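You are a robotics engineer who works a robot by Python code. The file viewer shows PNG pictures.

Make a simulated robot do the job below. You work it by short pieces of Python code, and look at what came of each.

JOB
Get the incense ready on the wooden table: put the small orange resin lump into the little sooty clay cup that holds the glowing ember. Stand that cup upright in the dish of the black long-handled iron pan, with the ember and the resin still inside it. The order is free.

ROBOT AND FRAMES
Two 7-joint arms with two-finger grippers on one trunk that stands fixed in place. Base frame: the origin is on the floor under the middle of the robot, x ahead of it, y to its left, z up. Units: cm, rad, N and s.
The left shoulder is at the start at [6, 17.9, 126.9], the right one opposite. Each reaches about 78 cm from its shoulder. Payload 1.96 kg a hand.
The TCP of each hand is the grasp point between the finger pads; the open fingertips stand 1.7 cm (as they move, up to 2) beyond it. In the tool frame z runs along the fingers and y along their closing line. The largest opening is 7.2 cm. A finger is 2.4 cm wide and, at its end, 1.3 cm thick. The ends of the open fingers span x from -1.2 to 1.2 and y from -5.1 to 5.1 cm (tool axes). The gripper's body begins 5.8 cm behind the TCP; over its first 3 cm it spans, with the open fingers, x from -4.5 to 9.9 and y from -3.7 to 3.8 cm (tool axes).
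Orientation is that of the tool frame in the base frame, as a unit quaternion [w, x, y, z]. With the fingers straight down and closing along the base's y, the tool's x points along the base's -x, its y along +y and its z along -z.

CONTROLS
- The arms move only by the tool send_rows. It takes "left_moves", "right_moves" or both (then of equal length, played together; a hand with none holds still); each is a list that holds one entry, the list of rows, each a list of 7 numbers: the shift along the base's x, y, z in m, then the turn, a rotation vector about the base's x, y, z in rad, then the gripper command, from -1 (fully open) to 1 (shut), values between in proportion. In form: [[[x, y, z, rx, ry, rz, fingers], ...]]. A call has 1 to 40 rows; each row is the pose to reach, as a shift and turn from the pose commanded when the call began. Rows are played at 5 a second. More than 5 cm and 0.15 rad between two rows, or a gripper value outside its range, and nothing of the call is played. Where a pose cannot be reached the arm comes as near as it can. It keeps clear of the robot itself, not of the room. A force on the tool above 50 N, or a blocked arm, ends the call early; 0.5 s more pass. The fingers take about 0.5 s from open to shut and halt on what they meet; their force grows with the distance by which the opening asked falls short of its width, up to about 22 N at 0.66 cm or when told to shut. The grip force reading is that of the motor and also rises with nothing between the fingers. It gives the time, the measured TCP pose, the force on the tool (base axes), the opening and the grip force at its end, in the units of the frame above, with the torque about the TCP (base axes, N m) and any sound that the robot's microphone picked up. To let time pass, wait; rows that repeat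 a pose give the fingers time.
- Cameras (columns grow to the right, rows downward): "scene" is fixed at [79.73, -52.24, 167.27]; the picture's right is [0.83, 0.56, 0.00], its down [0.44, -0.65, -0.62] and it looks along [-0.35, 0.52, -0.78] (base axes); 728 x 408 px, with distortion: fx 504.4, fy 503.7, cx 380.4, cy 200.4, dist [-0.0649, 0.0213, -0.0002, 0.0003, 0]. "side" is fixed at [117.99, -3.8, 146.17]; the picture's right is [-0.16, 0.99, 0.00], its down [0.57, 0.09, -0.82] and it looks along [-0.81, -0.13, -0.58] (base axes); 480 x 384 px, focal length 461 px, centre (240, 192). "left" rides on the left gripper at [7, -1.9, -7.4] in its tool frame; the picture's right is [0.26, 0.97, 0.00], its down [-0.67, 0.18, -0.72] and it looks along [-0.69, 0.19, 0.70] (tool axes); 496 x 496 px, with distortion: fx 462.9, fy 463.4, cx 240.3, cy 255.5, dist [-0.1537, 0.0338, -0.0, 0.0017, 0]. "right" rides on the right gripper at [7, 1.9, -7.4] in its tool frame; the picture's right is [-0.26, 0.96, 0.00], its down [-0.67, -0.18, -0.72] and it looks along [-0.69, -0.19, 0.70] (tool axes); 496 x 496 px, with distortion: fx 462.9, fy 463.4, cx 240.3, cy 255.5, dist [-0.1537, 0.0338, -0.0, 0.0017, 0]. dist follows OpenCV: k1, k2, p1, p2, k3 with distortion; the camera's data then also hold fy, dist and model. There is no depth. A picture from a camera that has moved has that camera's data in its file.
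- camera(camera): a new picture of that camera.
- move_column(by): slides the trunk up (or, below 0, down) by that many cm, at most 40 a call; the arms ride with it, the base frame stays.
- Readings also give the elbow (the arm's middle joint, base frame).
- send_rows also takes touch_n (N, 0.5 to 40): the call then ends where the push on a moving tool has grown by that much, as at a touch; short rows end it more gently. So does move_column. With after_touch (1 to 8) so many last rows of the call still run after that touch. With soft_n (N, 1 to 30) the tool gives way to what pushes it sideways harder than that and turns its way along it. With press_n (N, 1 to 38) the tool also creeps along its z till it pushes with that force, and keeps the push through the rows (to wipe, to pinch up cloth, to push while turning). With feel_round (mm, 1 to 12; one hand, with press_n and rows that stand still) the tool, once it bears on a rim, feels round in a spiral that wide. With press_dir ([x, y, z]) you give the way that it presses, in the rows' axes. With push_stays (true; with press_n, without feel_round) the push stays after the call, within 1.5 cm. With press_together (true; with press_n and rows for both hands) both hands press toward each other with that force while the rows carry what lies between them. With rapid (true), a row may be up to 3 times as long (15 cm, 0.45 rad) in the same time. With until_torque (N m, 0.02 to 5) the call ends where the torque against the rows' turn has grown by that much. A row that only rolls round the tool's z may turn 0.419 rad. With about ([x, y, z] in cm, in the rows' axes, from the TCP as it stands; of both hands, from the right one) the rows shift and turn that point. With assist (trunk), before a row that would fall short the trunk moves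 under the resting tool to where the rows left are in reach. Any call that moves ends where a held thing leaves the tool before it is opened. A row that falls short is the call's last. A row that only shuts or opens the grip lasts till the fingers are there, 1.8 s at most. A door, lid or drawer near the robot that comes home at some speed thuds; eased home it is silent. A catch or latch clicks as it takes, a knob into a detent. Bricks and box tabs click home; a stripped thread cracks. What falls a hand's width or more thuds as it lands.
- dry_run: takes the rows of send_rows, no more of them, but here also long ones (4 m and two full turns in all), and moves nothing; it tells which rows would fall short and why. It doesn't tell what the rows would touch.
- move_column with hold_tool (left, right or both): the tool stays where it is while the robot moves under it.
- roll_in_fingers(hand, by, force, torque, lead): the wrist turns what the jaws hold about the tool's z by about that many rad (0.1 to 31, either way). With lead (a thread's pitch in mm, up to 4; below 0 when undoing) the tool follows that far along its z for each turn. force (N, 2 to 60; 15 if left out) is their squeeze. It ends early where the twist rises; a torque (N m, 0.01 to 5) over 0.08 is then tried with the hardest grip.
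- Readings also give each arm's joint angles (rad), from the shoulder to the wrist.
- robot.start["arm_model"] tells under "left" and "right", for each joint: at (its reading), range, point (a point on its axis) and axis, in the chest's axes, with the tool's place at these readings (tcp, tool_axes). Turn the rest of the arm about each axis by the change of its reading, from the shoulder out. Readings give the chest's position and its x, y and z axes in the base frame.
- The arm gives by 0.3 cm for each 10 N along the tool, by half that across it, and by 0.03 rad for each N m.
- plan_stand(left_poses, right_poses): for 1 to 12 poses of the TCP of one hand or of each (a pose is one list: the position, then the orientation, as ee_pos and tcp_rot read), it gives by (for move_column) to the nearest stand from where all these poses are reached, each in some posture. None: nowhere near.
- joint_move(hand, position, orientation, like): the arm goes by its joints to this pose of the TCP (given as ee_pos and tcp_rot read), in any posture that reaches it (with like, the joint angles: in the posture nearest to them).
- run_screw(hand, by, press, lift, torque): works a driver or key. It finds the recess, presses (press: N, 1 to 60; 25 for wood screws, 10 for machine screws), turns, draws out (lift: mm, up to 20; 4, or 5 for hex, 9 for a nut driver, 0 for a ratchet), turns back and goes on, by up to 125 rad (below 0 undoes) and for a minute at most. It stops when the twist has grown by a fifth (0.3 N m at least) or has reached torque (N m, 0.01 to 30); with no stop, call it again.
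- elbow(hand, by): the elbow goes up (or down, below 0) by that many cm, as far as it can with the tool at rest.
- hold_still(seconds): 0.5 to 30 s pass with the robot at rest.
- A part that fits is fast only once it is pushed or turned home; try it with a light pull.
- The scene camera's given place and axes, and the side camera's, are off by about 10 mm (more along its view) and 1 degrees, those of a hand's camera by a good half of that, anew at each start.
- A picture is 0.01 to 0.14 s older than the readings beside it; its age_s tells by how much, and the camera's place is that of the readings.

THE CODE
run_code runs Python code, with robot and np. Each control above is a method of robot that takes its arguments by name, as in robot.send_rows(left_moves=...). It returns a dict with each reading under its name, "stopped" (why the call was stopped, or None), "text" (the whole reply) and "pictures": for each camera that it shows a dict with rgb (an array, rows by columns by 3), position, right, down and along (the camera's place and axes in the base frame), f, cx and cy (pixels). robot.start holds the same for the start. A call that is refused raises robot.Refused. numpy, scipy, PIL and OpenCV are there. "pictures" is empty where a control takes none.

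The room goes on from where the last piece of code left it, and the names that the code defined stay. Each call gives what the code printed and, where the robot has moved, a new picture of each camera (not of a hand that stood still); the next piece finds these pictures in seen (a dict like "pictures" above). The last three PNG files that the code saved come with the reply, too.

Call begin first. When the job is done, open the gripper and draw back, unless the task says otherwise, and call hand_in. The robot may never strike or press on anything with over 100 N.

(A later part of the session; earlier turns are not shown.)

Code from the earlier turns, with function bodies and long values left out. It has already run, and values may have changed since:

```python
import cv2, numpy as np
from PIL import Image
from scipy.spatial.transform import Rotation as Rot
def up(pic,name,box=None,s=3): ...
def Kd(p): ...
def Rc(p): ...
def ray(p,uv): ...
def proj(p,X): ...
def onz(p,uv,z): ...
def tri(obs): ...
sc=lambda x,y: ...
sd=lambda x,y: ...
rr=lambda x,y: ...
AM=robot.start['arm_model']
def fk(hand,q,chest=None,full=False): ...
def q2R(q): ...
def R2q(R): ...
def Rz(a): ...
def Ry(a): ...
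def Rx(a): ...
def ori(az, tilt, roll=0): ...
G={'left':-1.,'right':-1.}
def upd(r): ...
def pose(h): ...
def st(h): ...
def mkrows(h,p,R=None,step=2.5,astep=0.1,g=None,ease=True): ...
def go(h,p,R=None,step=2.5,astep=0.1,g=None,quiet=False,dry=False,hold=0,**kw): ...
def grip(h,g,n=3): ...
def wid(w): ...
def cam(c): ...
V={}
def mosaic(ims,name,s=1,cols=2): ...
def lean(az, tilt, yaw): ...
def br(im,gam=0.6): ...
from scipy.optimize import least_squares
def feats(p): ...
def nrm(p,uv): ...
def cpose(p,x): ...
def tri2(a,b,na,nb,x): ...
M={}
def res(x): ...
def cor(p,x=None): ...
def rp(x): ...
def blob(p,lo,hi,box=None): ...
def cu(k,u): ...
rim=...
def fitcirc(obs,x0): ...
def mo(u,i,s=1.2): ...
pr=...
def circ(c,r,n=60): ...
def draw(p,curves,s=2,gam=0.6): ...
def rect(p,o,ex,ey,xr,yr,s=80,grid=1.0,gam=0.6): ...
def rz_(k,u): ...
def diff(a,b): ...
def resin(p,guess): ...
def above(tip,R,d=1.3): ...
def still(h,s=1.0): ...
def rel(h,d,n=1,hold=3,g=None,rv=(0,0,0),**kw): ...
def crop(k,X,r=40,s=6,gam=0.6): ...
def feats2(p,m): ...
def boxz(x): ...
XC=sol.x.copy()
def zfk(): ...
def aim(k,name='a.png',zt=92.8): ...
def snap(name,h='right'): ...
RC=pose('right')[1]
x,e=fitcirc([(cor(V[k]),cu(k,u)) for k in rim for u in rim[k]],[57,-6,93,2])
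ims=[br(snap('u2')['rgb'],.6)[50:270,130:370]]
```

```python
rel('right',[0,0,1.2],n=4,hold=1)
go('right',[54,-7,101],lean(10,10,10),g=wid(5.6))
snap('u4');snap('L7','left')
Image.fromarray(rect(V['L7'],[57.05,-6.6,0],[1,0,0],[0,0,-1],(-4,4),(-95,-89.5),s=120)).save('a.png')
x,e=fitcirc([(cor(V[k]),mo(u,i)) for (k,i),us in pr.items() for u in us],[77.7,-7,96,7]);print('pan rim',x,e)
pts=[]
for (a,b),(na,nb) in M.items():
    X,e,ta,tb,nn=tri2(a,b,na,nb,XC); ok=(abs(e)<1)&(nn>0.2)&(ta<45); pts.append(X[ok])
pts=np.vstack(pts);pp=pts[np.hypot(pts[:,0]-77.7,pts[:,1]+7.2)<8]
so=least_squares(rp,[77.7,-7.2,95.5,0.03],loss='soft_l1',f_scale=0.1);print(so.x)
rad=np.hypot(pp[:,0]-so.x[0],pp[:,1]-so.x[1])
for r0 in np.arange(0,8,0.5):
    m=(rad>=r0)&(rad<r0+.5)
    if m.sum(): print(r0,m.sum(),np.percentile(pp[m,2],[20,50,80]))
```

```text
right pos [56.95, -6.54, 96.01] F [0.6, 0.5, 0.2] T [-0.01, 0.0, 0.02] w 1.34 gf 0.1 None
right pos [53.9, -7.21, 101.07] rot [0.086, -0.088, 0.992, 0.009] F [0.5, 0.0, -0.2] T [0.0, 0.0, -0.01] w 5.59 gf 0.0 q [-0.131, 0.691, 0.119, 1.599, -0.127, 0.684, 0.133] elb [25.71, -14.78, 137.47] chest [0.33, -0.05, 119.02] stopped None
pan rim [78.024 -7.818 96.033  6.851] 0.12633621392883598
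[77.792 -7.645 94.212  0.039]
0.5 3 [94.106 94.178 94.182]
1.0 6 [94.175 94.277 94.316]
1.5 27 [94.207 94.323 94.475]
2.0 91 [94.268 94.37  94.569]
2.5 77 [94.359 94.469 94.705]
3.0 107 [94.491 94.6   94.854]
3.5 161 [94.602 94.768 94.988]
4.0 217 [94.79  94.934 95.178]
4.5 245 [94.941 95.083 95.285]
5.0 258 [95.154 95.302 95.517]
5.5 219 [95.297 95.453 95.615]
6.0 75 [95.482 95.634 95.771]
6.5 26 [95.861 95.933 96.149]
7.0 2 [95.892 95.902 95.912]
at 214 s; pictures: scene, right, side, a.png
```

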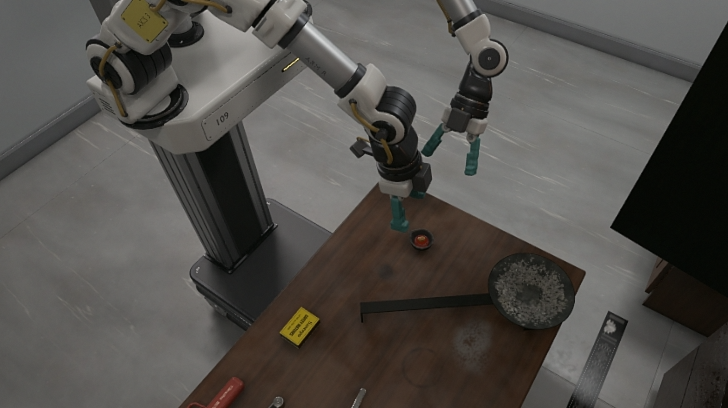

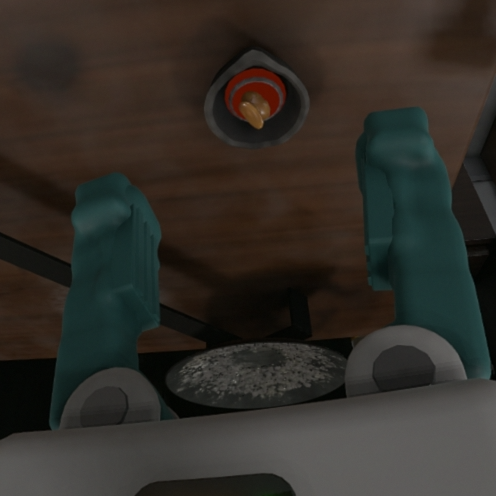

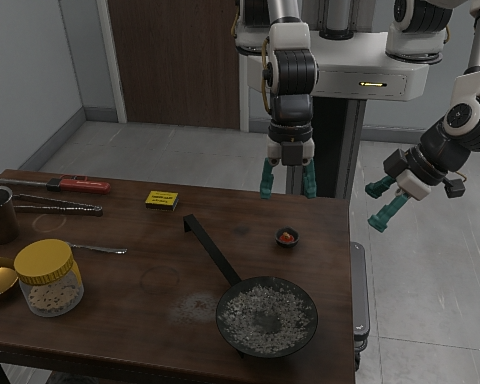

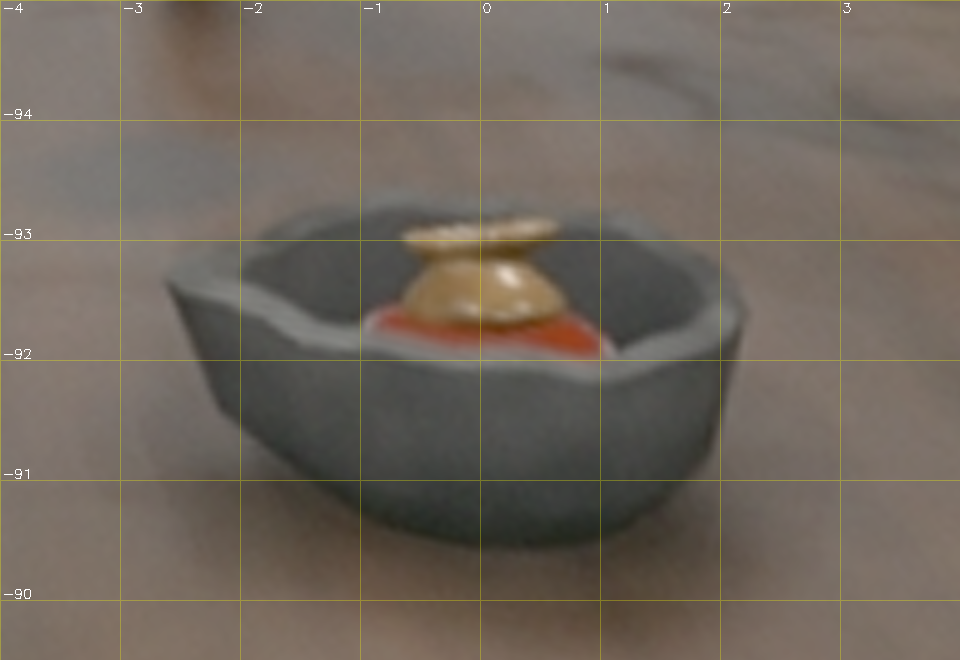

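```python
RNG=np.array(AM['right']['range'])
def ik(h,p,R,cz,q0,wq=0.02,marg=0.05):
    ch=[0.25,0,cz];rg=np.array(AM[h]['range'])
    def f(q):
        pp_,RR=fk(h,q,ch)
        return np.r_[pp_-p,20*Rot.from_matrix(RR@R.T).as_rotvec(),wq*(q-q0)]
    s=least_squares(f,np.clip(q0,rg[:,0]+marg+1e-3,rg[:,1]-marg-1e-3),bounds=(rg[:,0]+marg,rg[:,1]-marg))
    return s.x,np.linalg.norm(s.fun[:6])
for t in [45,50,55,60]:
  for az in [-5,8,20]:
    R=ori(az,t,180)
    for nm,q0 in dict(A=[-.1,1.2,0,.6,0,.5,-2.9],B=[-.1,1.2,0,.6,0,.5,2.9],C=[-.1,1.2,.4,.6,2.6,-.5,0],D=[-.1,1.2,-.4,.6,-2.6,-.5,0]).items():
        if t!=55 and nm!='A': continue
        q,e=ik('right',np.array([77.0,-7.8,97.3]),R,97.3+18.8*np.cos(np.radians(t)),np.array(q0))
        q2,e2=ik('right',np.array([56.3,-6.7,93.75]),R,97.3+18.8*np.cos(np.radians(t)),np.array([q0[0],.3,q0[2],2,q0[4],0,q0[6]]))
        print(t,az,nm,q.round(2),round(e,2),'|',q2.round(2),round(e2,2))
```

```text
45 -5 A [-0.21  1.45 -0.13  0.24 -0.16  0.71 -2.73] 0.04 | [-0.83  0.7  -0.59  1.93  0.29 -0.1  -2.87] 0.0
45 8 A [-0.01  1.36  0.54  0.46 -0.67  0.61 -2.95] 0.0 | [-0.43  0.6  -0.21  1.96 -0.02 -0.19 -2.95] 0.0
45 20 A [ 0.26  1.52  1.42  0.69 -1.57  0.7  -2.95] 1.47 | [-0.04  0.6   0.15  1.96 -0.39 -0.19 -2.95] 0.0
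50 -5 A [-0.28  1.25 -0.25  0.61 -0.12  0.46 -2.67] 0.0 | [-0.87  0.69 -0.62  1.97  0.4  -0.2  -2.95] 0.0
50 8 A [-0.05  1.21  0.25  0.69 -0.4   0.39 -2.95] 0.0 | [-0.48  0.58 -0.26  2.01 -0.   -0.3  -2.95] 0.0
50 20 A [ 0.29  1.51  1.42  0.74 -1.57  0.63 -2.95] 0.76 | [-0.08  0.57  0.1   2.   -0.37 -0.31 -2.95] 0.0
55 -5 A [-0.34  1.19 -0.37  0.76 -0.09  0.32 -2.61] 0.0 | [-0.93  0.68 -0.66  2.01  0.42 -0.29 -2.95] 0.0
55 -5 B [-0.62  1.5  -1.41  0.8   1.57  0.55  2.95] 0.39 | [-0.47  0.57 -0.14  2.01  0.78 -0.44  2.74] 0.0
55 -5 C [-0.25  1.17 -0.12  0.76  2.61 -0.34  0.76] 0.0 | [-1.21  0.92 -1.02  2.01  2.81  0.28  1.19] 0.0
55 -5 D [-0.45  1.24 -0.66  0.76 -2.68 -0.33  0.23] 0.0 | [-0.63  0.59 -0.32  2.01 -2.43  0.39 -0.26] 0.0
55 8 A [-0.08  1.13  0.13  0.82 -0.29  0.24 -2.95] 0.0 | [-0.53  0.57 -0.31  2.05  0.02 -0.4  -2.95] 0.0
55 8 B [-0.2   1.13 -0.13  0.82  0.3   0.24  2.95] 0.0 | [-0.21  0.54  0.05  2.05  0.25 -0.42  2.95] 0.0
55 8 C [-0.05  1.14  0.21  0.82  2.68 -0.25  0.3 ] 0.0 | [-0.92  0.7  -0.76  2.05  2.81  0.44  0.77] 0.0
55 8 D [-0.23  1.14 -0.21  0.82 -2.69 -0.25 -0.29] 0.0 | [-0.08  0.55  0.19  2.05 -2.81  0.44 -0.32] 0.0
55 20 A [ 0.33  1.5   1.41  0.79 -1.57  0.55 -2.95] 0.13 | [-0.12  0.55  0.05  2.05 -0.35 -0.42 -2.95] 0.0
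55 20 B [0.05 1.18 0.35 0.77 0.08 0.3  2.66] 0.0 | [ 0.2   0.58  0.4   2.05 -0.12 -0.39  2.95] 0.0
55 20 C [ 0.16  1.23  0.64  0.77  2.67 -0.32 -0.18] 0.0 | [-0.08  0.55  0.09  2.05  2.81  0.42  0.16] 0.0
55 20 D [-0.04  1.16  0.12  0.77 -2.64 -0.32 -0.72] 0.0 | [ 0.6   0.77  0.86  2.05 -2.81  0.42 -0.89] 0.0
60 -5 A [-0.42  1.16 -0.5   0.86 -0.01  0.19 -2.59] 0.0 | [-0.98  0.68 -0.7   2.05  0.45 -0.38 -2.95] 0.0
60 8 A [-0.12  1.08  0.05  0.92 -0.23  0.1  -2.95] 0.0 | [-0.58  0.55 -0.36  2.09  0.04 -0.51 -2.95] 0.0
60 20 A [ 0.3   1.29  0.96  0.87 -1.12  0.28 -2.95] 0.0 | [-0.15  0.52  0.    2.08 -0.33 -0.53 -2.95] 0.0
at 214 s; pictures: none, as the robot has not moved
```

```python
go('left',[50,16,112],ori(-80,35))
go('right',[50,-12,110],lean(0,15,20))
go('right',[50,-12,111],lean(0,20,100),astep=0.12)
go('right',[52,-12,112],lean(0,30,172),astep=0.12)
go('right',[56,-10,112],ori(-3,50,180))
r=upd(robot.move_column(by=-9.5));st('right');st('left')
```

```text
left pos [50.2, 15.75, 111.58] rot [0.232, 0.615, 0.728, -0.195] F [-0.2, 0.4, 0.1] T [-0.02, 0.0, 0.0] w 7.24 gf 0.1 q [0.977, 0.709, 1.035, 1.709, 0.024, 0.958, -1.504] elb [19.09, 31.58, 138.36] chest [0.28, 0.06, 118.92] stopped None
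time_s: 216.8
left_ee_pos: [50.2, 15.75, 111.58]
left_tcp_rot: [0.232, 0.615, 0.728, -0.195]
left_force: [-0.2, 0.4, 0.1]
left_ft_torque: [-0.02, 0.0, 0.0]
left_grip_width: 7.24
left_finger_force: 0.1
left_joint angles: [0.977, 0.709, 1.035, 1.709, 0.024, 0.958, -1.504]
left_elbow: [19.09, 31.58, 138.36]
left hand out of reach, approached as far as the arm can: row 10 (row 10: joint 6 at its end (1 is at the shoulder); short by 0.3 cm and 0.0 rad)
right_ee_pos: [53.92, -7.17, 101.05]
right_tcp_rot: [0.085, -0.088, 0.992, 0.008]
right_force: [0.6, 0.4, 0.7]
right_ft_torque: [0.01, 0.0, 0.02]
right_grip_width: 5.59
right_finger_force: 0.1
right_joint angles: [-0.131, 0.695, 0.119, 1.593, -0.127, 0.689, 0.131]
right_elbow: [25.78, -14.86, 137.1]
left joints allow a turn about the tool's z of: [1.571, -4.538]
trunk travel left (down, up): [-73.5, 25.5]
chest position: [0.28, 0.06, 118.92]
chest axes: [[1.0, 0.0, -0.0023], [0.0, 1.0, -0.0006], [0.0023, 0.0006, 1.0]]
right pos [50.07, -11.99, 110.0] rot [0.13, -0.174, 0.976, -0.024] F [0.6, -0.6, 0.6] T [-0.02, 0.02, -0.01] w 5.59 gf 0.0 q [-0.019, 0.325, 0.148, 1.864, -0.141, 0.696, -0.101] elb [18.16, -16.9, 143.37] chest [0.24, 0.05, 118.92] stopped None
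right pos [50.11, -11.84, 111.03] rot [-0.111, 0.754, -0.634, 0.134] F [0.6, 0.2, -1.0] T [-0.02, -0.01, -0.03] w 5.59 gf 0.1 q [0.185, 0.283, 0.384, 1.927, -0.281, 0.621, -1.377] elb [16.47, -18.48, 143.98] chest [0.24, 0.04, 118.92] stopped None
right pos [51.98, -12.18, 111.98] rot [-0.016, 0.964, -0.067, 0.258] F [0.7, 0.4, -0.2] T [0.04, -0.06, 0.01] w 5.59 gf 0.1 q [0.349, 0.272, 0.559, 1.981, -0.527, 0.456, -2.426] elb [16.25, -19.84, 144.09] chest [0.24, 0.04, 118.92] stopped None
right pos [55.95, -10.01, 112.02] rot [0.009, 0.908, -0.024, 0.419] F [-0.1, 0.5, 0.2] T [0.0, -0.01, 0.04] w 5.59 gf 0.0 q [-0.195, 0.311, 0.044, 2.032, -1.787, 0.23, -1.168] elb [17.33, -15.47, 143.45] chest [0.24, 0.05, 118.92] stopped None
right pos [55.9, -9.95, 102.57] rot [0.011, 0.907, -0.025, 0.42] F [-0.2, 0.3, 0.2] T [0.02, 0.02, 0.01] w 5.59 gf 0.1 q [-0.19, 0.312, 0.051, 2.028, -1.782, 0.232, -1.175] elb [17.54, -15.7, 133.87] chest [0.21, 0.14, 109.41] stopped None
left pos [50.14, 15.71, 102.12] rot [0.232, 0.615, 0.728, -0.195] F [0.0, -0.3, -0.2] T [0.0, -0.01, 0.0] w 7.24 gf 0.1 q [0.981, 0.714, 1.042, 1.709, 0.016, 0.956, -1.497] elb [18.92, 32.29, 128.87] chest [0.21, 0.14, 109.41] stopped None
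at 230 s; pictures: scene, right, left, side
```

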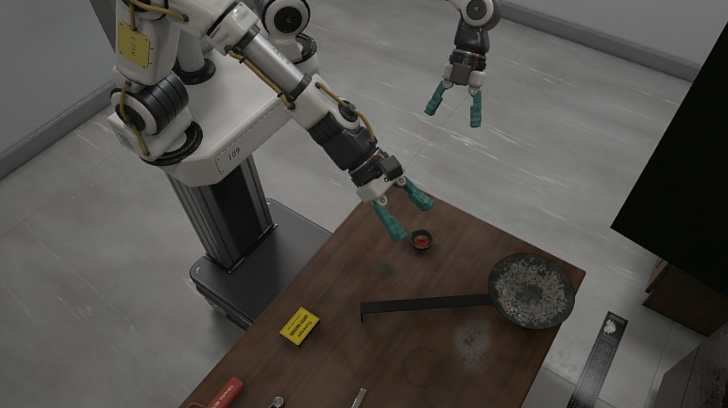

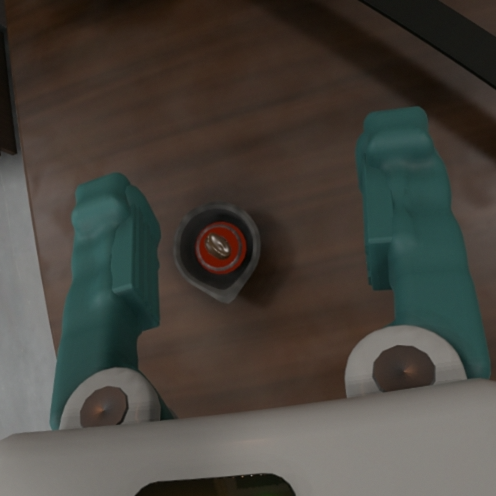

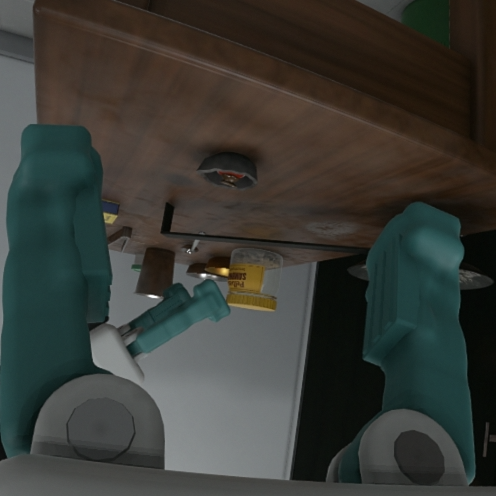

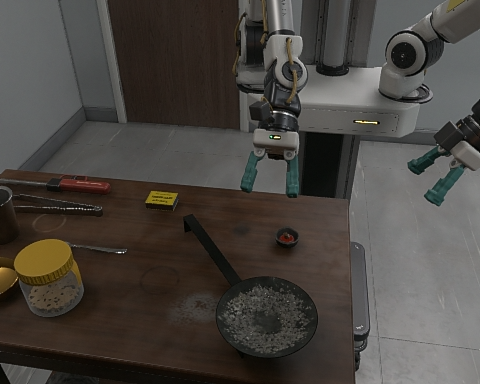

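```python
RL=ori(-3,50,180)
go('right',[77.1,-7.8,102.5],RL,dry=True)
go('right',[66,-8.5,102.5],RL,step=1.5);snap('d0')
go('right',[73,-8,102.5],RL,step=1.2);snap('d1')
go('right',[77.1,-7.8,102.5],RL,step=0.8,hold=2);snap('d2')
mosaic([br(V[k]['rgb']) for k in ['d1','d2']],'a.png',1.7)
```

```text
every row is in reach
right pos [66.0, -8.6, 102.53] rot [0.009, 0.906, -0.022, 0.423] F [0.4, 0.2, 1.0] T [-0.03, -0.02, -0.03] w 5.59 gf 0.1 q [-0.084, 0.634, 0.18, 1.539, -1.244, 0.298, -1.812] elb [24.84, -15.57, 129.18] chest [0.36, 0.07, 109.51] stopped None
right pos [73.13, -7.93, 102.5] rot [0.009, 0.906, -0.022, 0.423] F [-0.3, 0.0, -0.4] T [-0.01, -0.01, 0.0] w 5.59 gf 0.0 q [0.003, 0.929, 0.377, 1.072, -1.054, 0.466, -2.201] elb [29.63, -16.63, 123.18] chest [0.41, 0.07, 109.51] stopped None
right pos [76.96, -7.72, 102.44] rot [0.014, 0.905, -0.026, 0.423] F [0.4, -0.7, 0.6] T [-0.01, 0.01, 0.05] w 5.59 gf 0.0 q [-0.033, 1.178, 0.489, 0.63, -0.967, 0.621, -2.468] elb [32.17, -15.31, 117.17] chest [0.41, 0.07, 109.51] stopped None
at 237 s; pictures: scene, right, side, a.png
```

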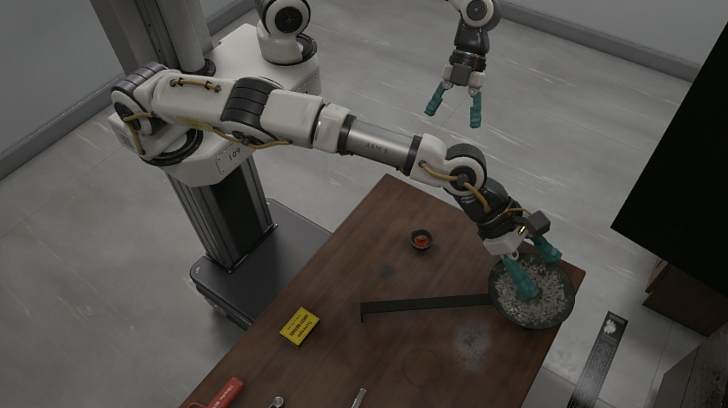

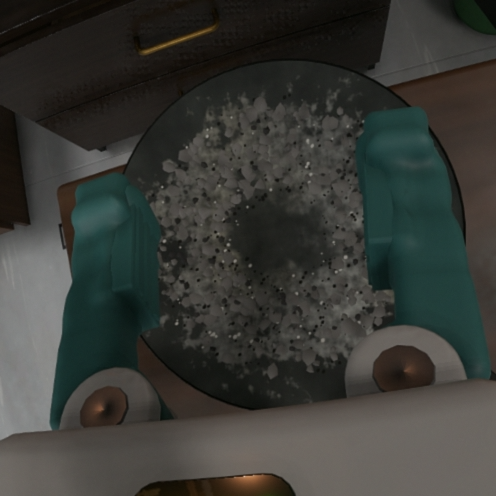

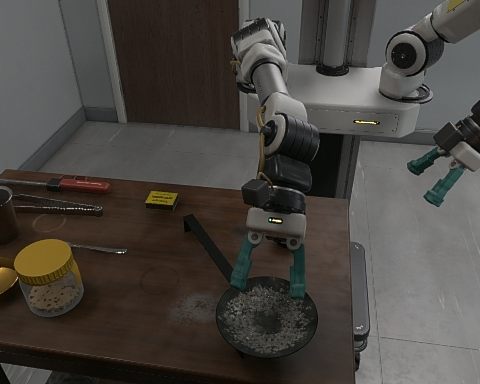

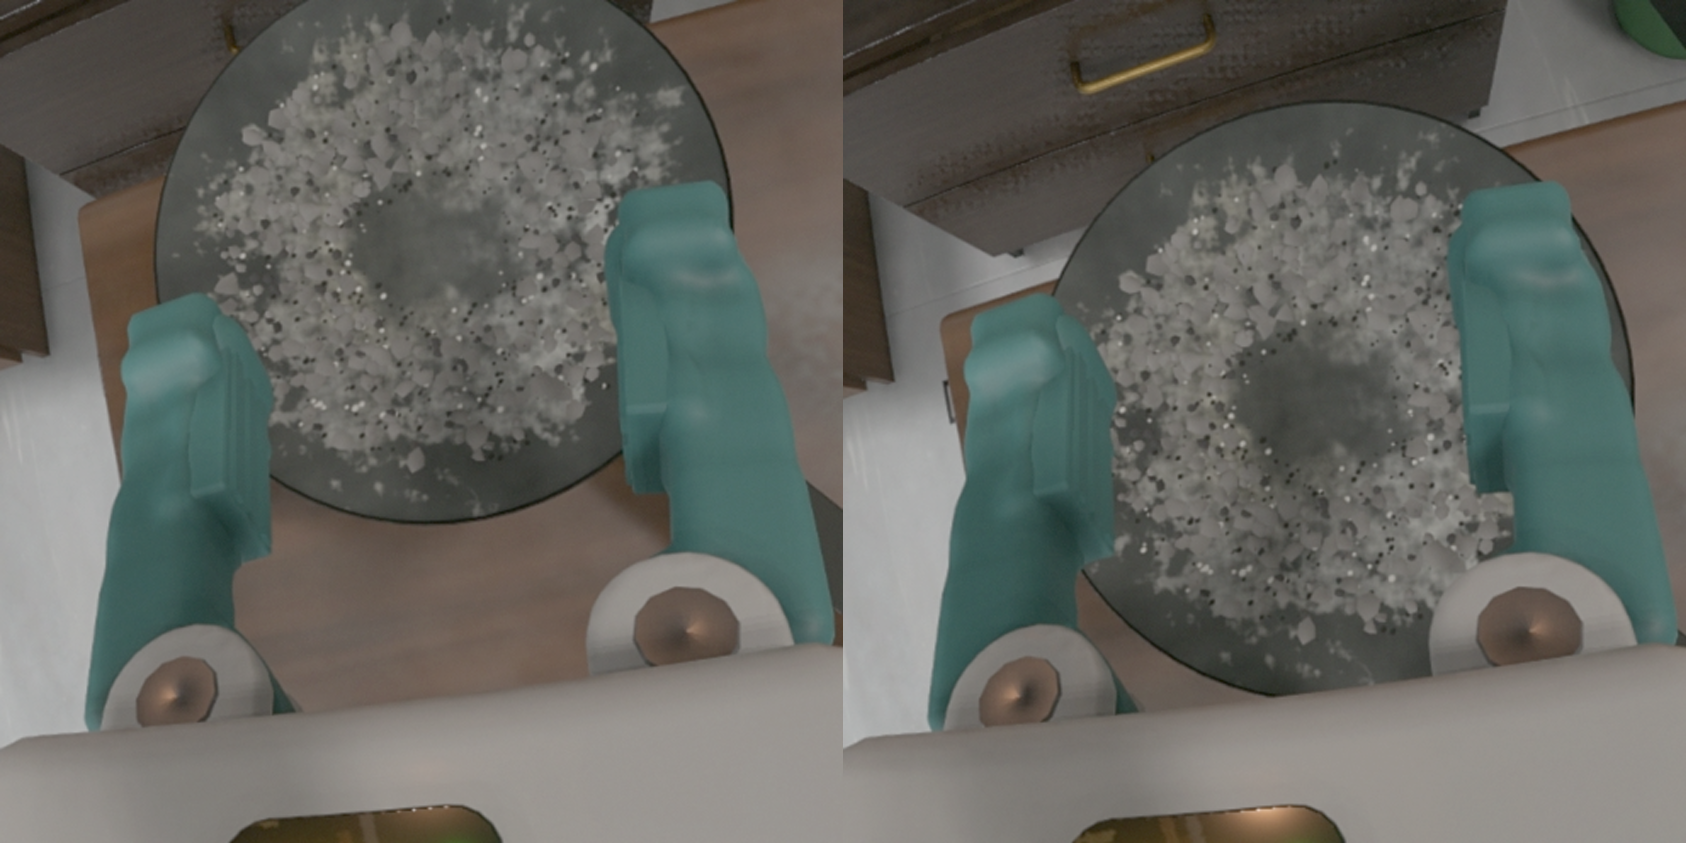

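```python
def m2(u,i,s=1.7): return ((u[0]-843*i+.5)/s-.5,(u[1]+.5)/s-.5)
pr2={('d1',0):[(155,260),(172,165),(230,66),(300,3),(620,5),(690,85),(725,170),(275,470),(350,510),(430,522),(520,512),(610,465)],
('d2',1):[(1055,290),(1100,210),(1180,142),(1260,110),(1340,100),(1430,112),(1520,160),(1610,275),(1635,390),(1085,575),(1170,655),(1270,695)]}
ob2=[(cor(V[k]),m2(u,i)) for (k,i),us in pr2.items() for u in us]
print(fitcirc(ob2,[77.7,-7,96,7]))
print(fitcirc(ob2+[(cor(V[k]),mo(u,i)) for (k,i),us in pr.items() for u in us],[77.7,-7,96,7]))
for k in ['d1','d2']:
    ob=[(cor(V[k]),m2(u,i)) for (kk,i),us in pr2.items() if kk==k for u in us]
    s=least_squares(lambda x:[np.linalg.norm(onz(p,u,96.2)[:2]-x[:2])-x[2] for p,u in ob],[78,-7,7]);print(k,s.x)
go('right',[77.6,-7.8,97.0],RL,dry=True)
go('right',[78.2,-7.8,97.0],RL,dry=True)
go('left',[61,10,101],ori(-52,38),dry=True)
```

```text
(array([77.874, -7.928, 96.823,  6.623]), np.float64(0.07223441723964193))
(array([78.101, -7.832, 95.999,  6.895]), np.float64(0.112424291490761))
d1 [78.122 -7.963  6.829]
d2 [77.958 -7.783  6.913]
every row is in reach
every row is in reach
every row is in reach
at 237 s; pictures: scene, side
```

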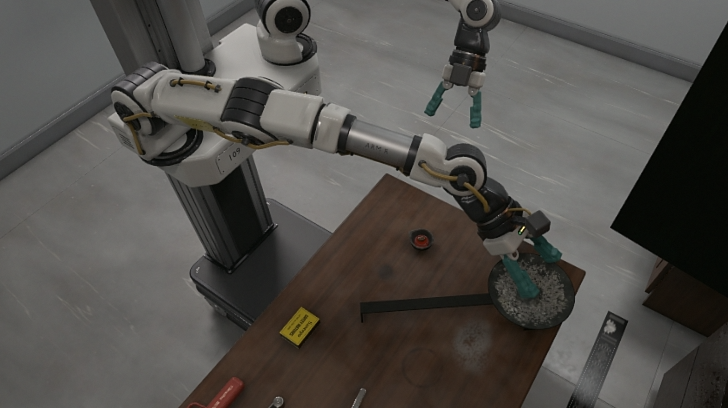

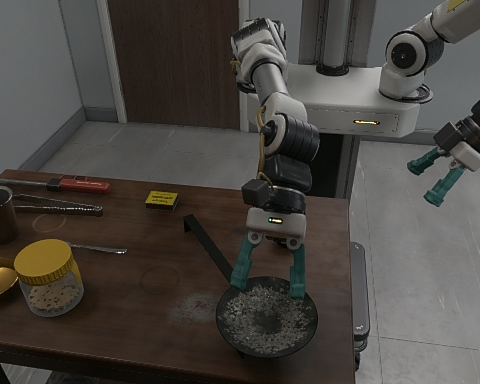

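```python
go('right',[66,-7.5,102],RL,step=1.5)
go('right',[56.55,-6.6,98.5],RL,step=1.2,g=wid(5.8))
go('left',[55,9,98.5],ori(-90,36))
go('right',[56.55,-6.6,96.2],RL,step=0.6,hold=2)
snap('e0');snap('L8','left')
tp,TR=pose('right')
Image.fromarray(draw(cor(V['e0']),[circ([57.05,-6.6,92.6],2.15),np.array([[57.05,-6.6,92.6]+TR[:,1]*y for y in(-3,3)])],2.5)).save('a.png')
Image.fromarray(rect(V['L8'],[57.05,-6.6,0],[1,0,0],[0,0,-1],(-10,4),(-101,-89.5),s=80)).save('b.png')
```

```text
right pos [66.22, -7.66, 101.95] rot [0.01, 0.906, -0.021, 0.424] F [-0.1, 1.0, -0.8] T [-0.01, -0.01, 0.0] w 5.59 gf 0.1 q [-0.126, 0.649, 0.147, 1.527, -1.246, 0.297, -1.789] elb [24.58, -14.95, 129.14] chest [0.37, 0.07, 109.51] stopped None
right pos [56.4, -6.41, 98.54] rot [0.013, 0.906, -0.025, 0.423] F [0.1, 0.6, -0.5] T [0.01, 0.0, -0.01] w 5.83 gf 0.0 q [-0.278, 0.45, 0.056, 1.983, -1.965, 0.335, -0.922] elb [20.07, -13.71, 132.3] chest [0.2, 0.02, 109.43] stopped None
left pos [51.49, 13.74, 101.03] rot [0.228, 0.629, 0.716, -0.2] F [0.5, -0.1, 0.2] T [-0.01, -0.04, 0.0] w 7.24 gf 0.2 q [0.857, 0.752, 0.972, 1.642, 0.019, 0.958, -1.51] elb [21.36, 30.97, 128.12] chest [0.19, 0.03, 109.43] stopped None
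time_s: 244.6
left_ee_pos: [51.49, 13.74, 101.03]
left_tcp_rot: [0.228, 0.629, 0.716, -0.2]
left_force: [0.5, -0.1, 0.2]
left_ft_torque: [-0.01, -0.04, 0.0]
left_grip_width: 7.24
left_finger_force: 0.2
left_joint angles: [0.857, 0.752, 0.972, 1.642, 0.019, 0.958, -1.51]
left_elbow: [21.36, 30.97, 128.12]
left hand out of reach, approached as far as the arm can: row 3 (row 3: joint 6 at its end (1 is at the shoulder); short by 1.8 cm and 0.035 rad)
right_ee_pos: [56.36, -6.49, 98.55]
right_tcp_rot: [0.013, 0.906, -0.025, 0.423]
right_force: [-0.3, 0.7, 0.2]
right_ft_torque: [0.02, 0.01, 0.01]
right_grip_width: 5.83
right_finger_force: 0.2
right_joint angles: [-0.279, 0.449, 0.056, 1.984, -1.963, 0.337, -0.922]
right_elbow: [20.07, -13.71, 132.3]
left joints allow a turn about the tool's z of: [1.571, -4.538]
trunk travel left (down, up): [-64.0, 35.0]
chest position: [0.19, 0.03, 109.43]
chest axes: [[1.0, 0.0, -0.0019], [0.0, 1.0, -0.0008], [0.0019, 0.0008, 1.0]]
right pos [56.59, -6.61, 96.06] rot [0.01, 0.908, -0.027, 0.419] F [0.8, -0.6, -0.2] T [0.01, 0.01, 0.01] w 5.83 gf 0.1 q [-0.237, 0.515, 0.094, 1.979, -2.108, 0.365, -0.785] elb [21.84, -13.59, 131.16] chest [0.22, 0.01, 109.43] stopped None
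at 247 s; pictures: scene, right, left, side, a.png, b.png
```

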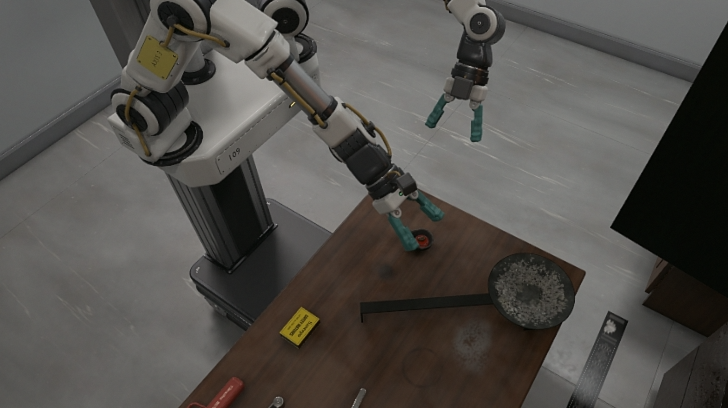

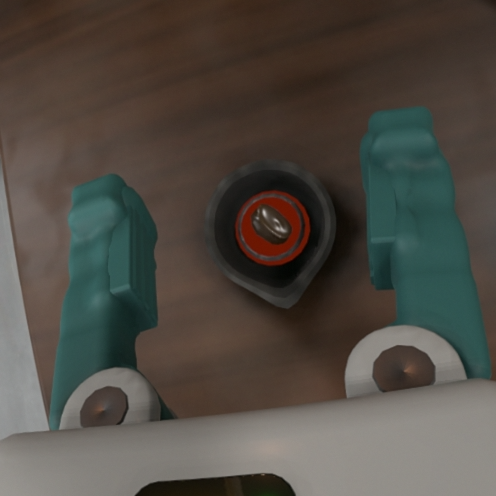

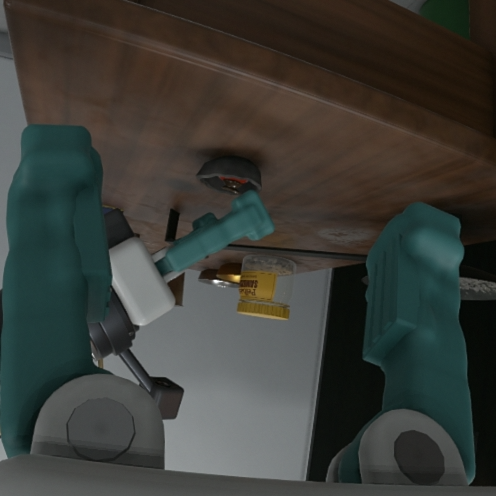

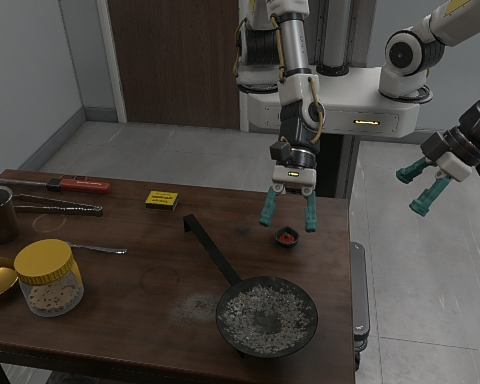

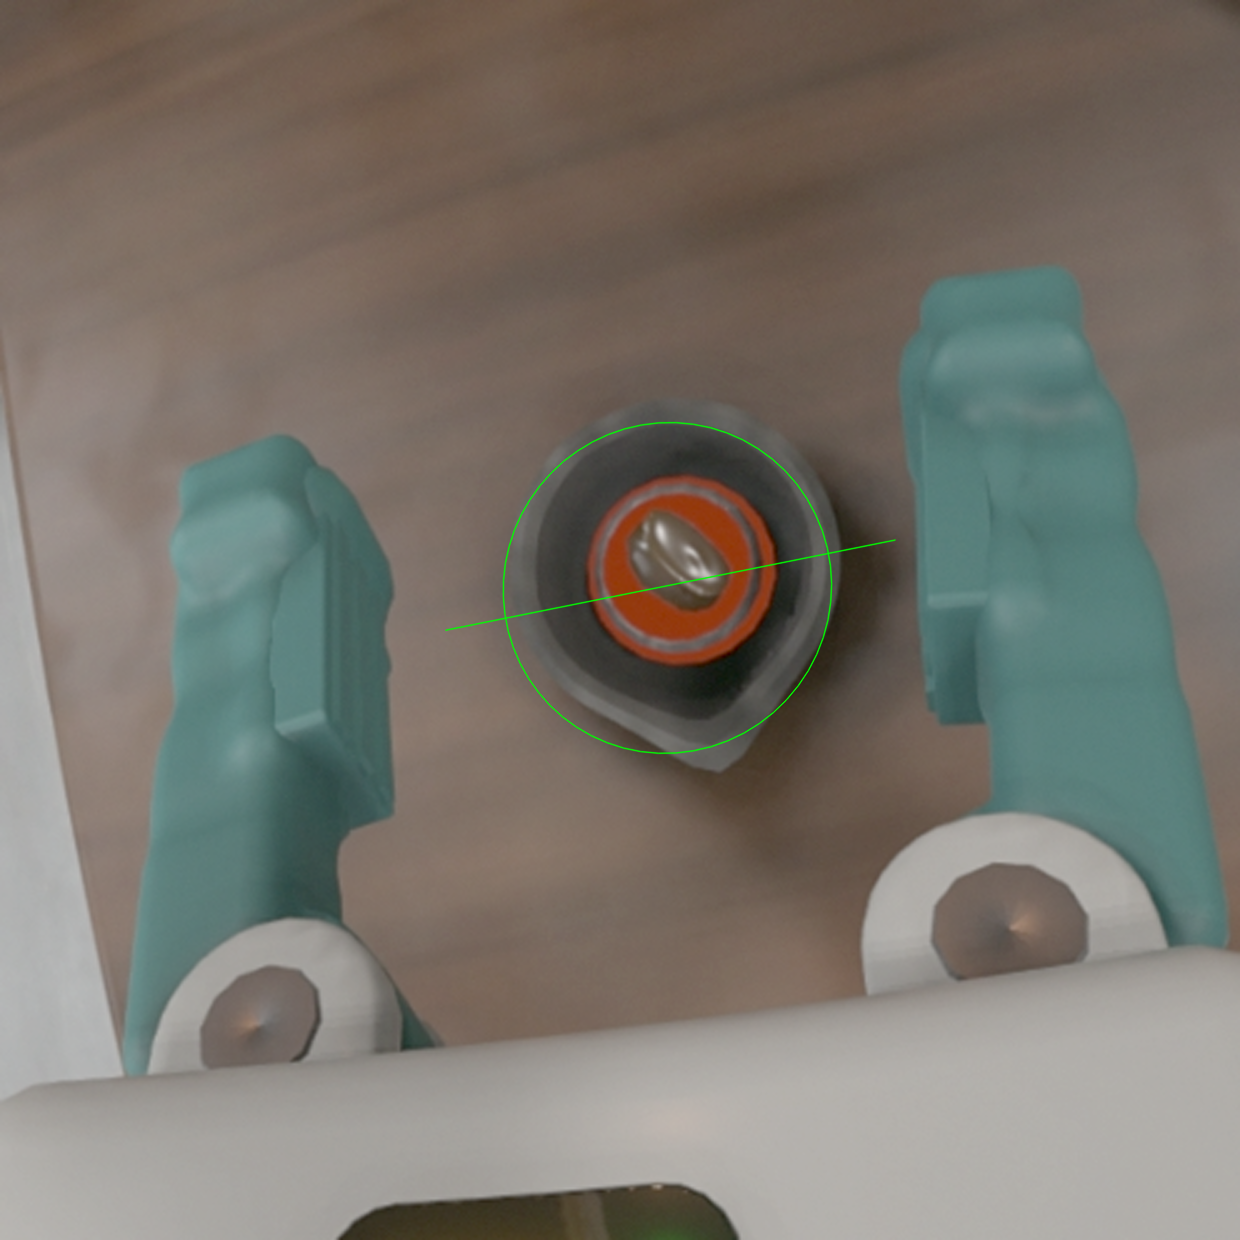

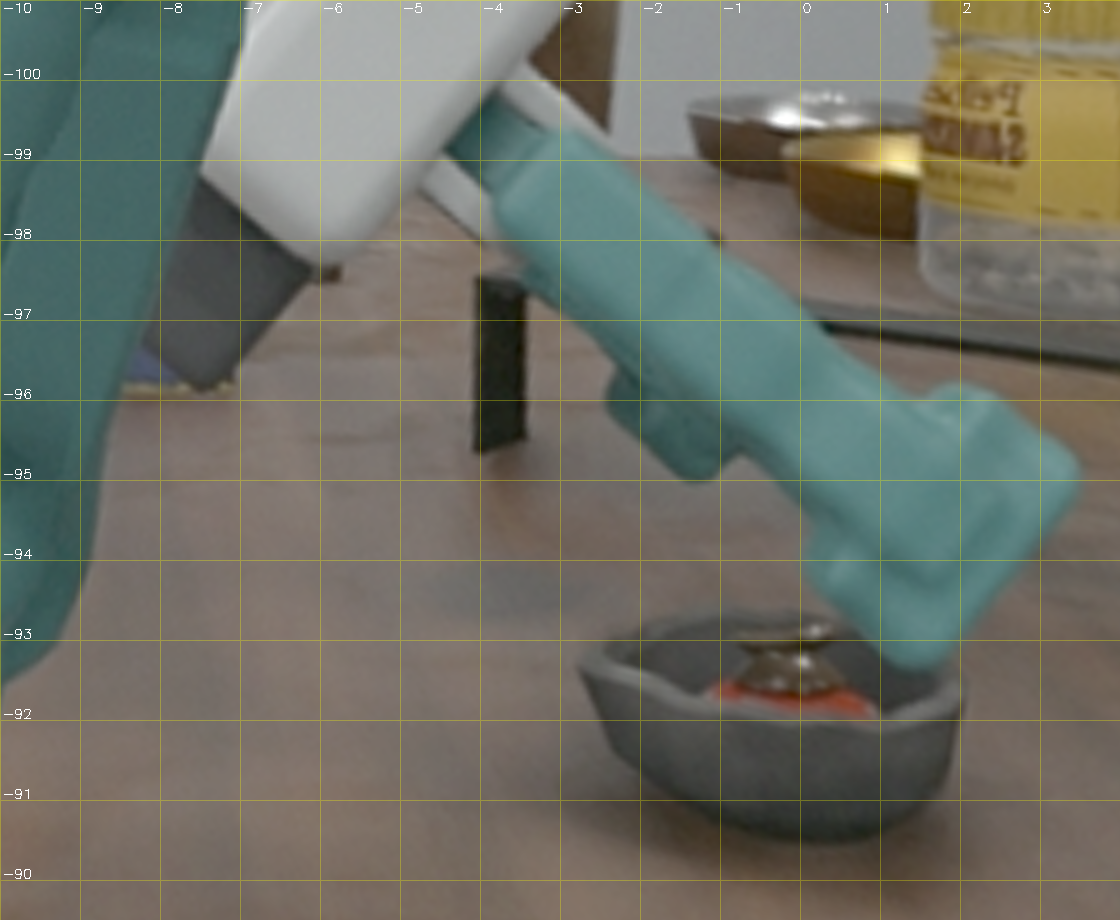

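```python
go('right',[56.68,-6.7,93.6],RL,step=0.35,hold=2,touch_n=3)
snap('e1');snap('L9','left')
tp,TR=pose('right')
Image.fromarray(draw(cor(V['e1']),[np.array([tp+TR[:,2]*1.0-TR[:,0]*0.4+TR[:,1]*y for y in(-3,3)]),np.array([tp+TR[:,2]*z for z in(-1,2)])],2.5)).save('a.png')
Image.fromarray(rect(V['L9'],[57.05,-6.6,0],[1,0,0],[0,0,-1],(-10,4),(-99,-89),s=80)).save('b.png')
```

```text
right pos [56.75, -6.72, 93.56] rot [0.01, 0.905, -0.023, 0.424] F [-0.4, -1.1, -1.0] T [0.0, 0.01, 0.0] w 5.83 gf 0.0 q [-0.188, 0.59, 0.143, 1.972, -2.264, 0.426, -0.66] elb [23.47, -14.05, 129.9] chest [0.22, 0.01, 109.43] stopped None
at 249 s; pictures: scene, right, side, a.png, b.png
```

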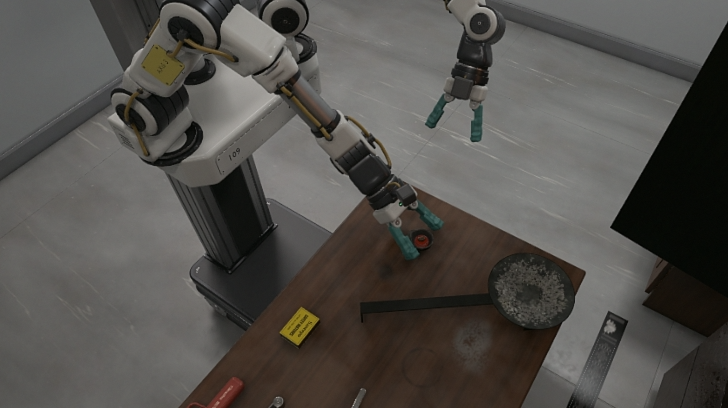

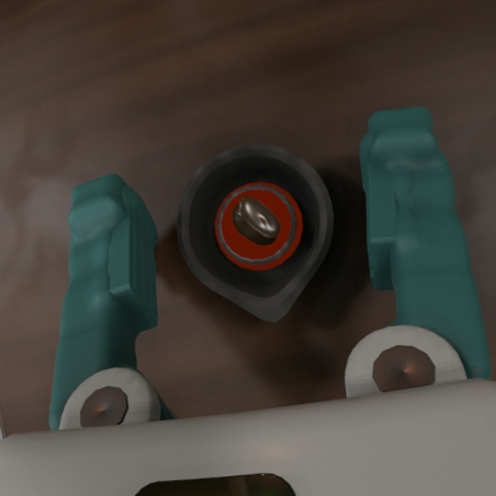

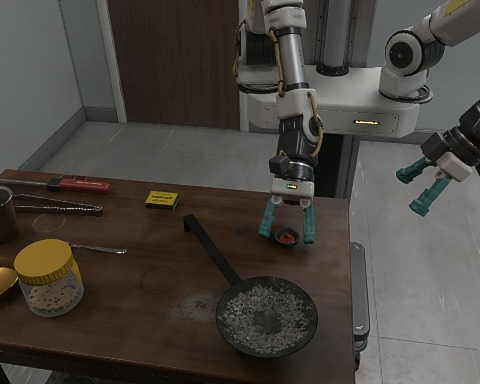

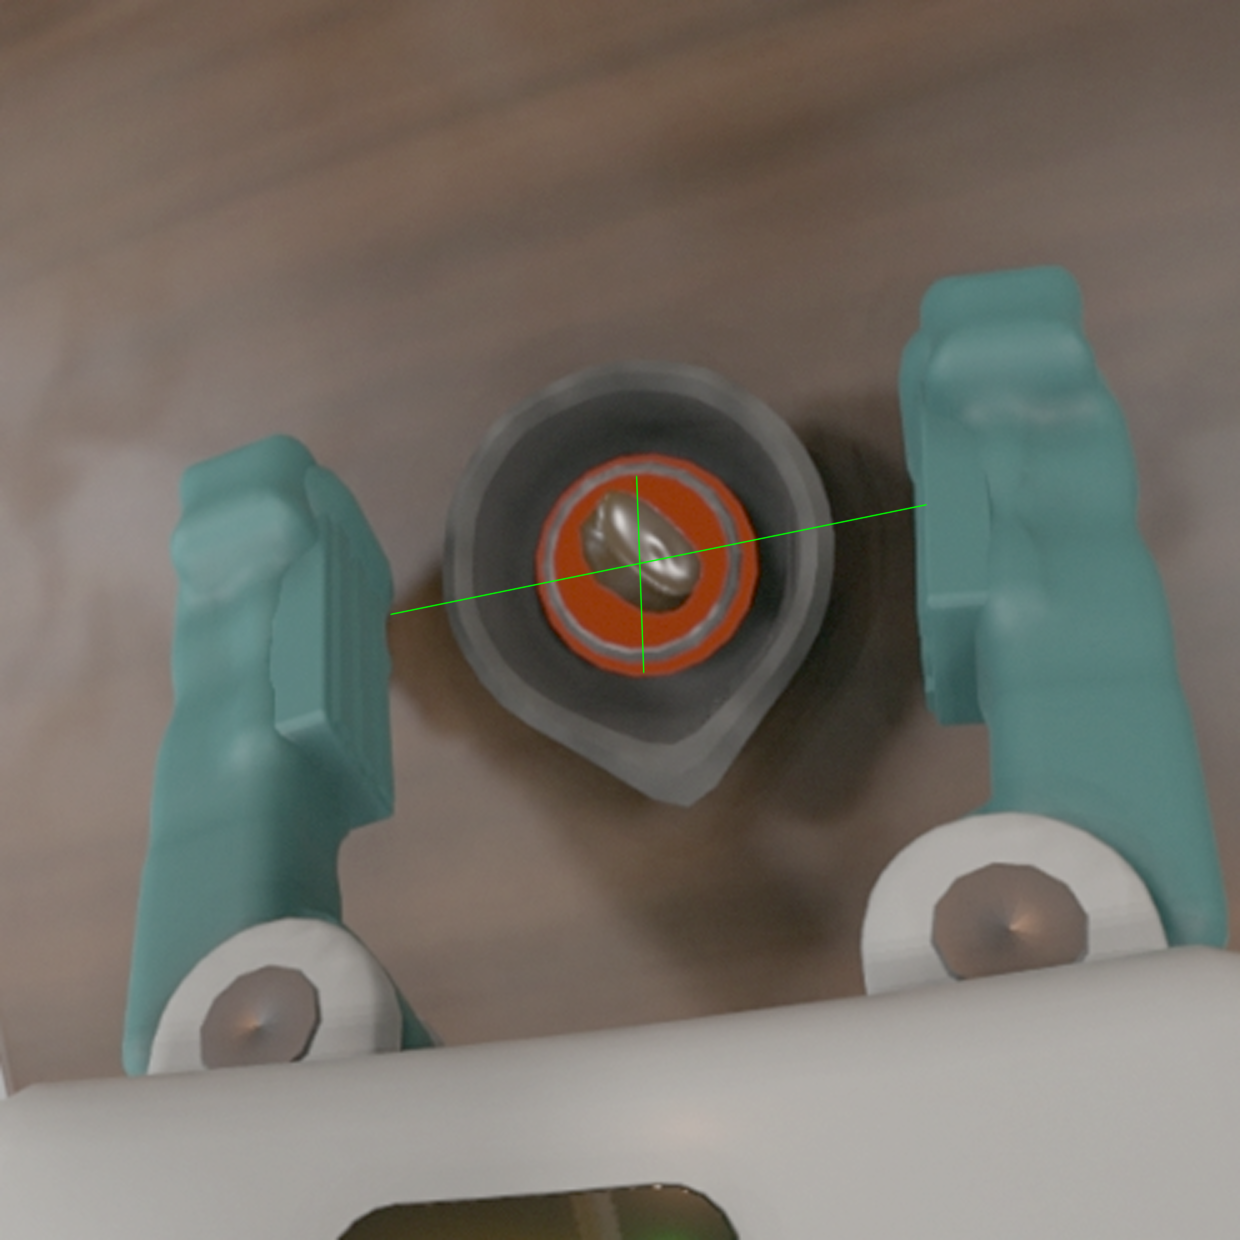

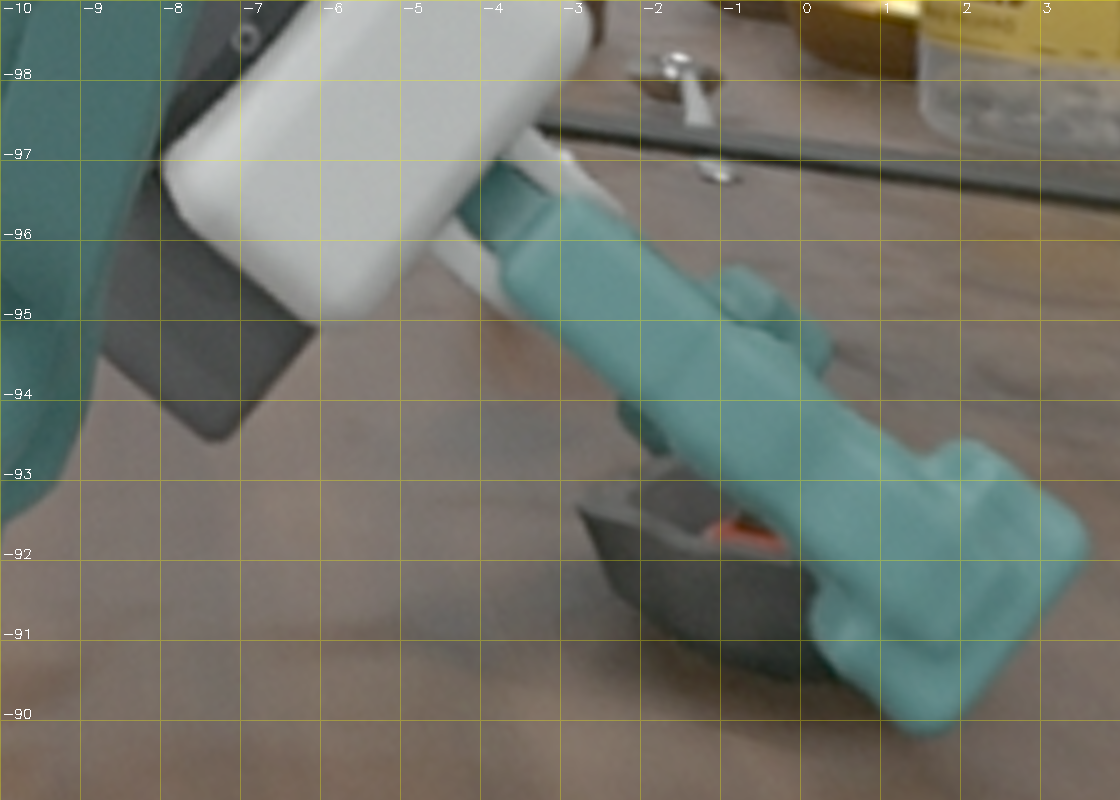

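```python
ims=[br(V['e1']['rgb'])[90:350,100:420]]
rows=[[0,0,0,0,0,0,wid(w)] for w in [5.4,5.0,4.65,4.65,4.65]];G['right']=wid(4.65)
upd(robot.send_rows(right_moves=[rows]));st('right')
ims.append(br(snap('e2')['rgb'])[90:350,100:420])
rows=[[0,0,0,0,0,0,wid(w)] for w in [4.3,3.9,3.9,3.9,3.9]];G['right']=wid(3.9)
upd(robot.send_rows(right_moves=[rows]));st('right')
ims.append(br(snap('e3')['rgb'])[90:350,100:420])
mosaic(ims,'a.png',2,3)
snap('L10','left');Image.fromarray(rect(V['L10'],[57.05,-6.6,0],[1,0,0],[0,0,-1],(-10,4),(-99,-89),s=80)).save('b.png')
```

```text
right pos [56.77, -6.72, 93.52] rot [0.011, 0.906, -0.021, 0.423] F [0.5, 0.6, 0.8] T [-0.01, -0.03, 0.0] w 4.67 gf 0.0 q [-0.192, 0.592, 0.14, 1.969, -2.257, 0.422, -0.667] elb [23.47, -14.05, 129.9] chest [0.22, 0.02, 109.43] stopped None
right pos [56.78, -6.72, 93.55] rot [0.009, 0.905, -0.023, 0.425] F [0.4, 0.0, 1.1] T [-0.03, -0.01, 0.03] w 4.02 gf 4.2 q [-0.187, 0.592, 0.145, 1.972, -2.271, 0.428, -0.653] elb [23.61, -14.07, 129.72] chest [0.22, 0.01, 109.43] stopped None
at 253 s; pictures: scene, right, side, a.png, b.png
```

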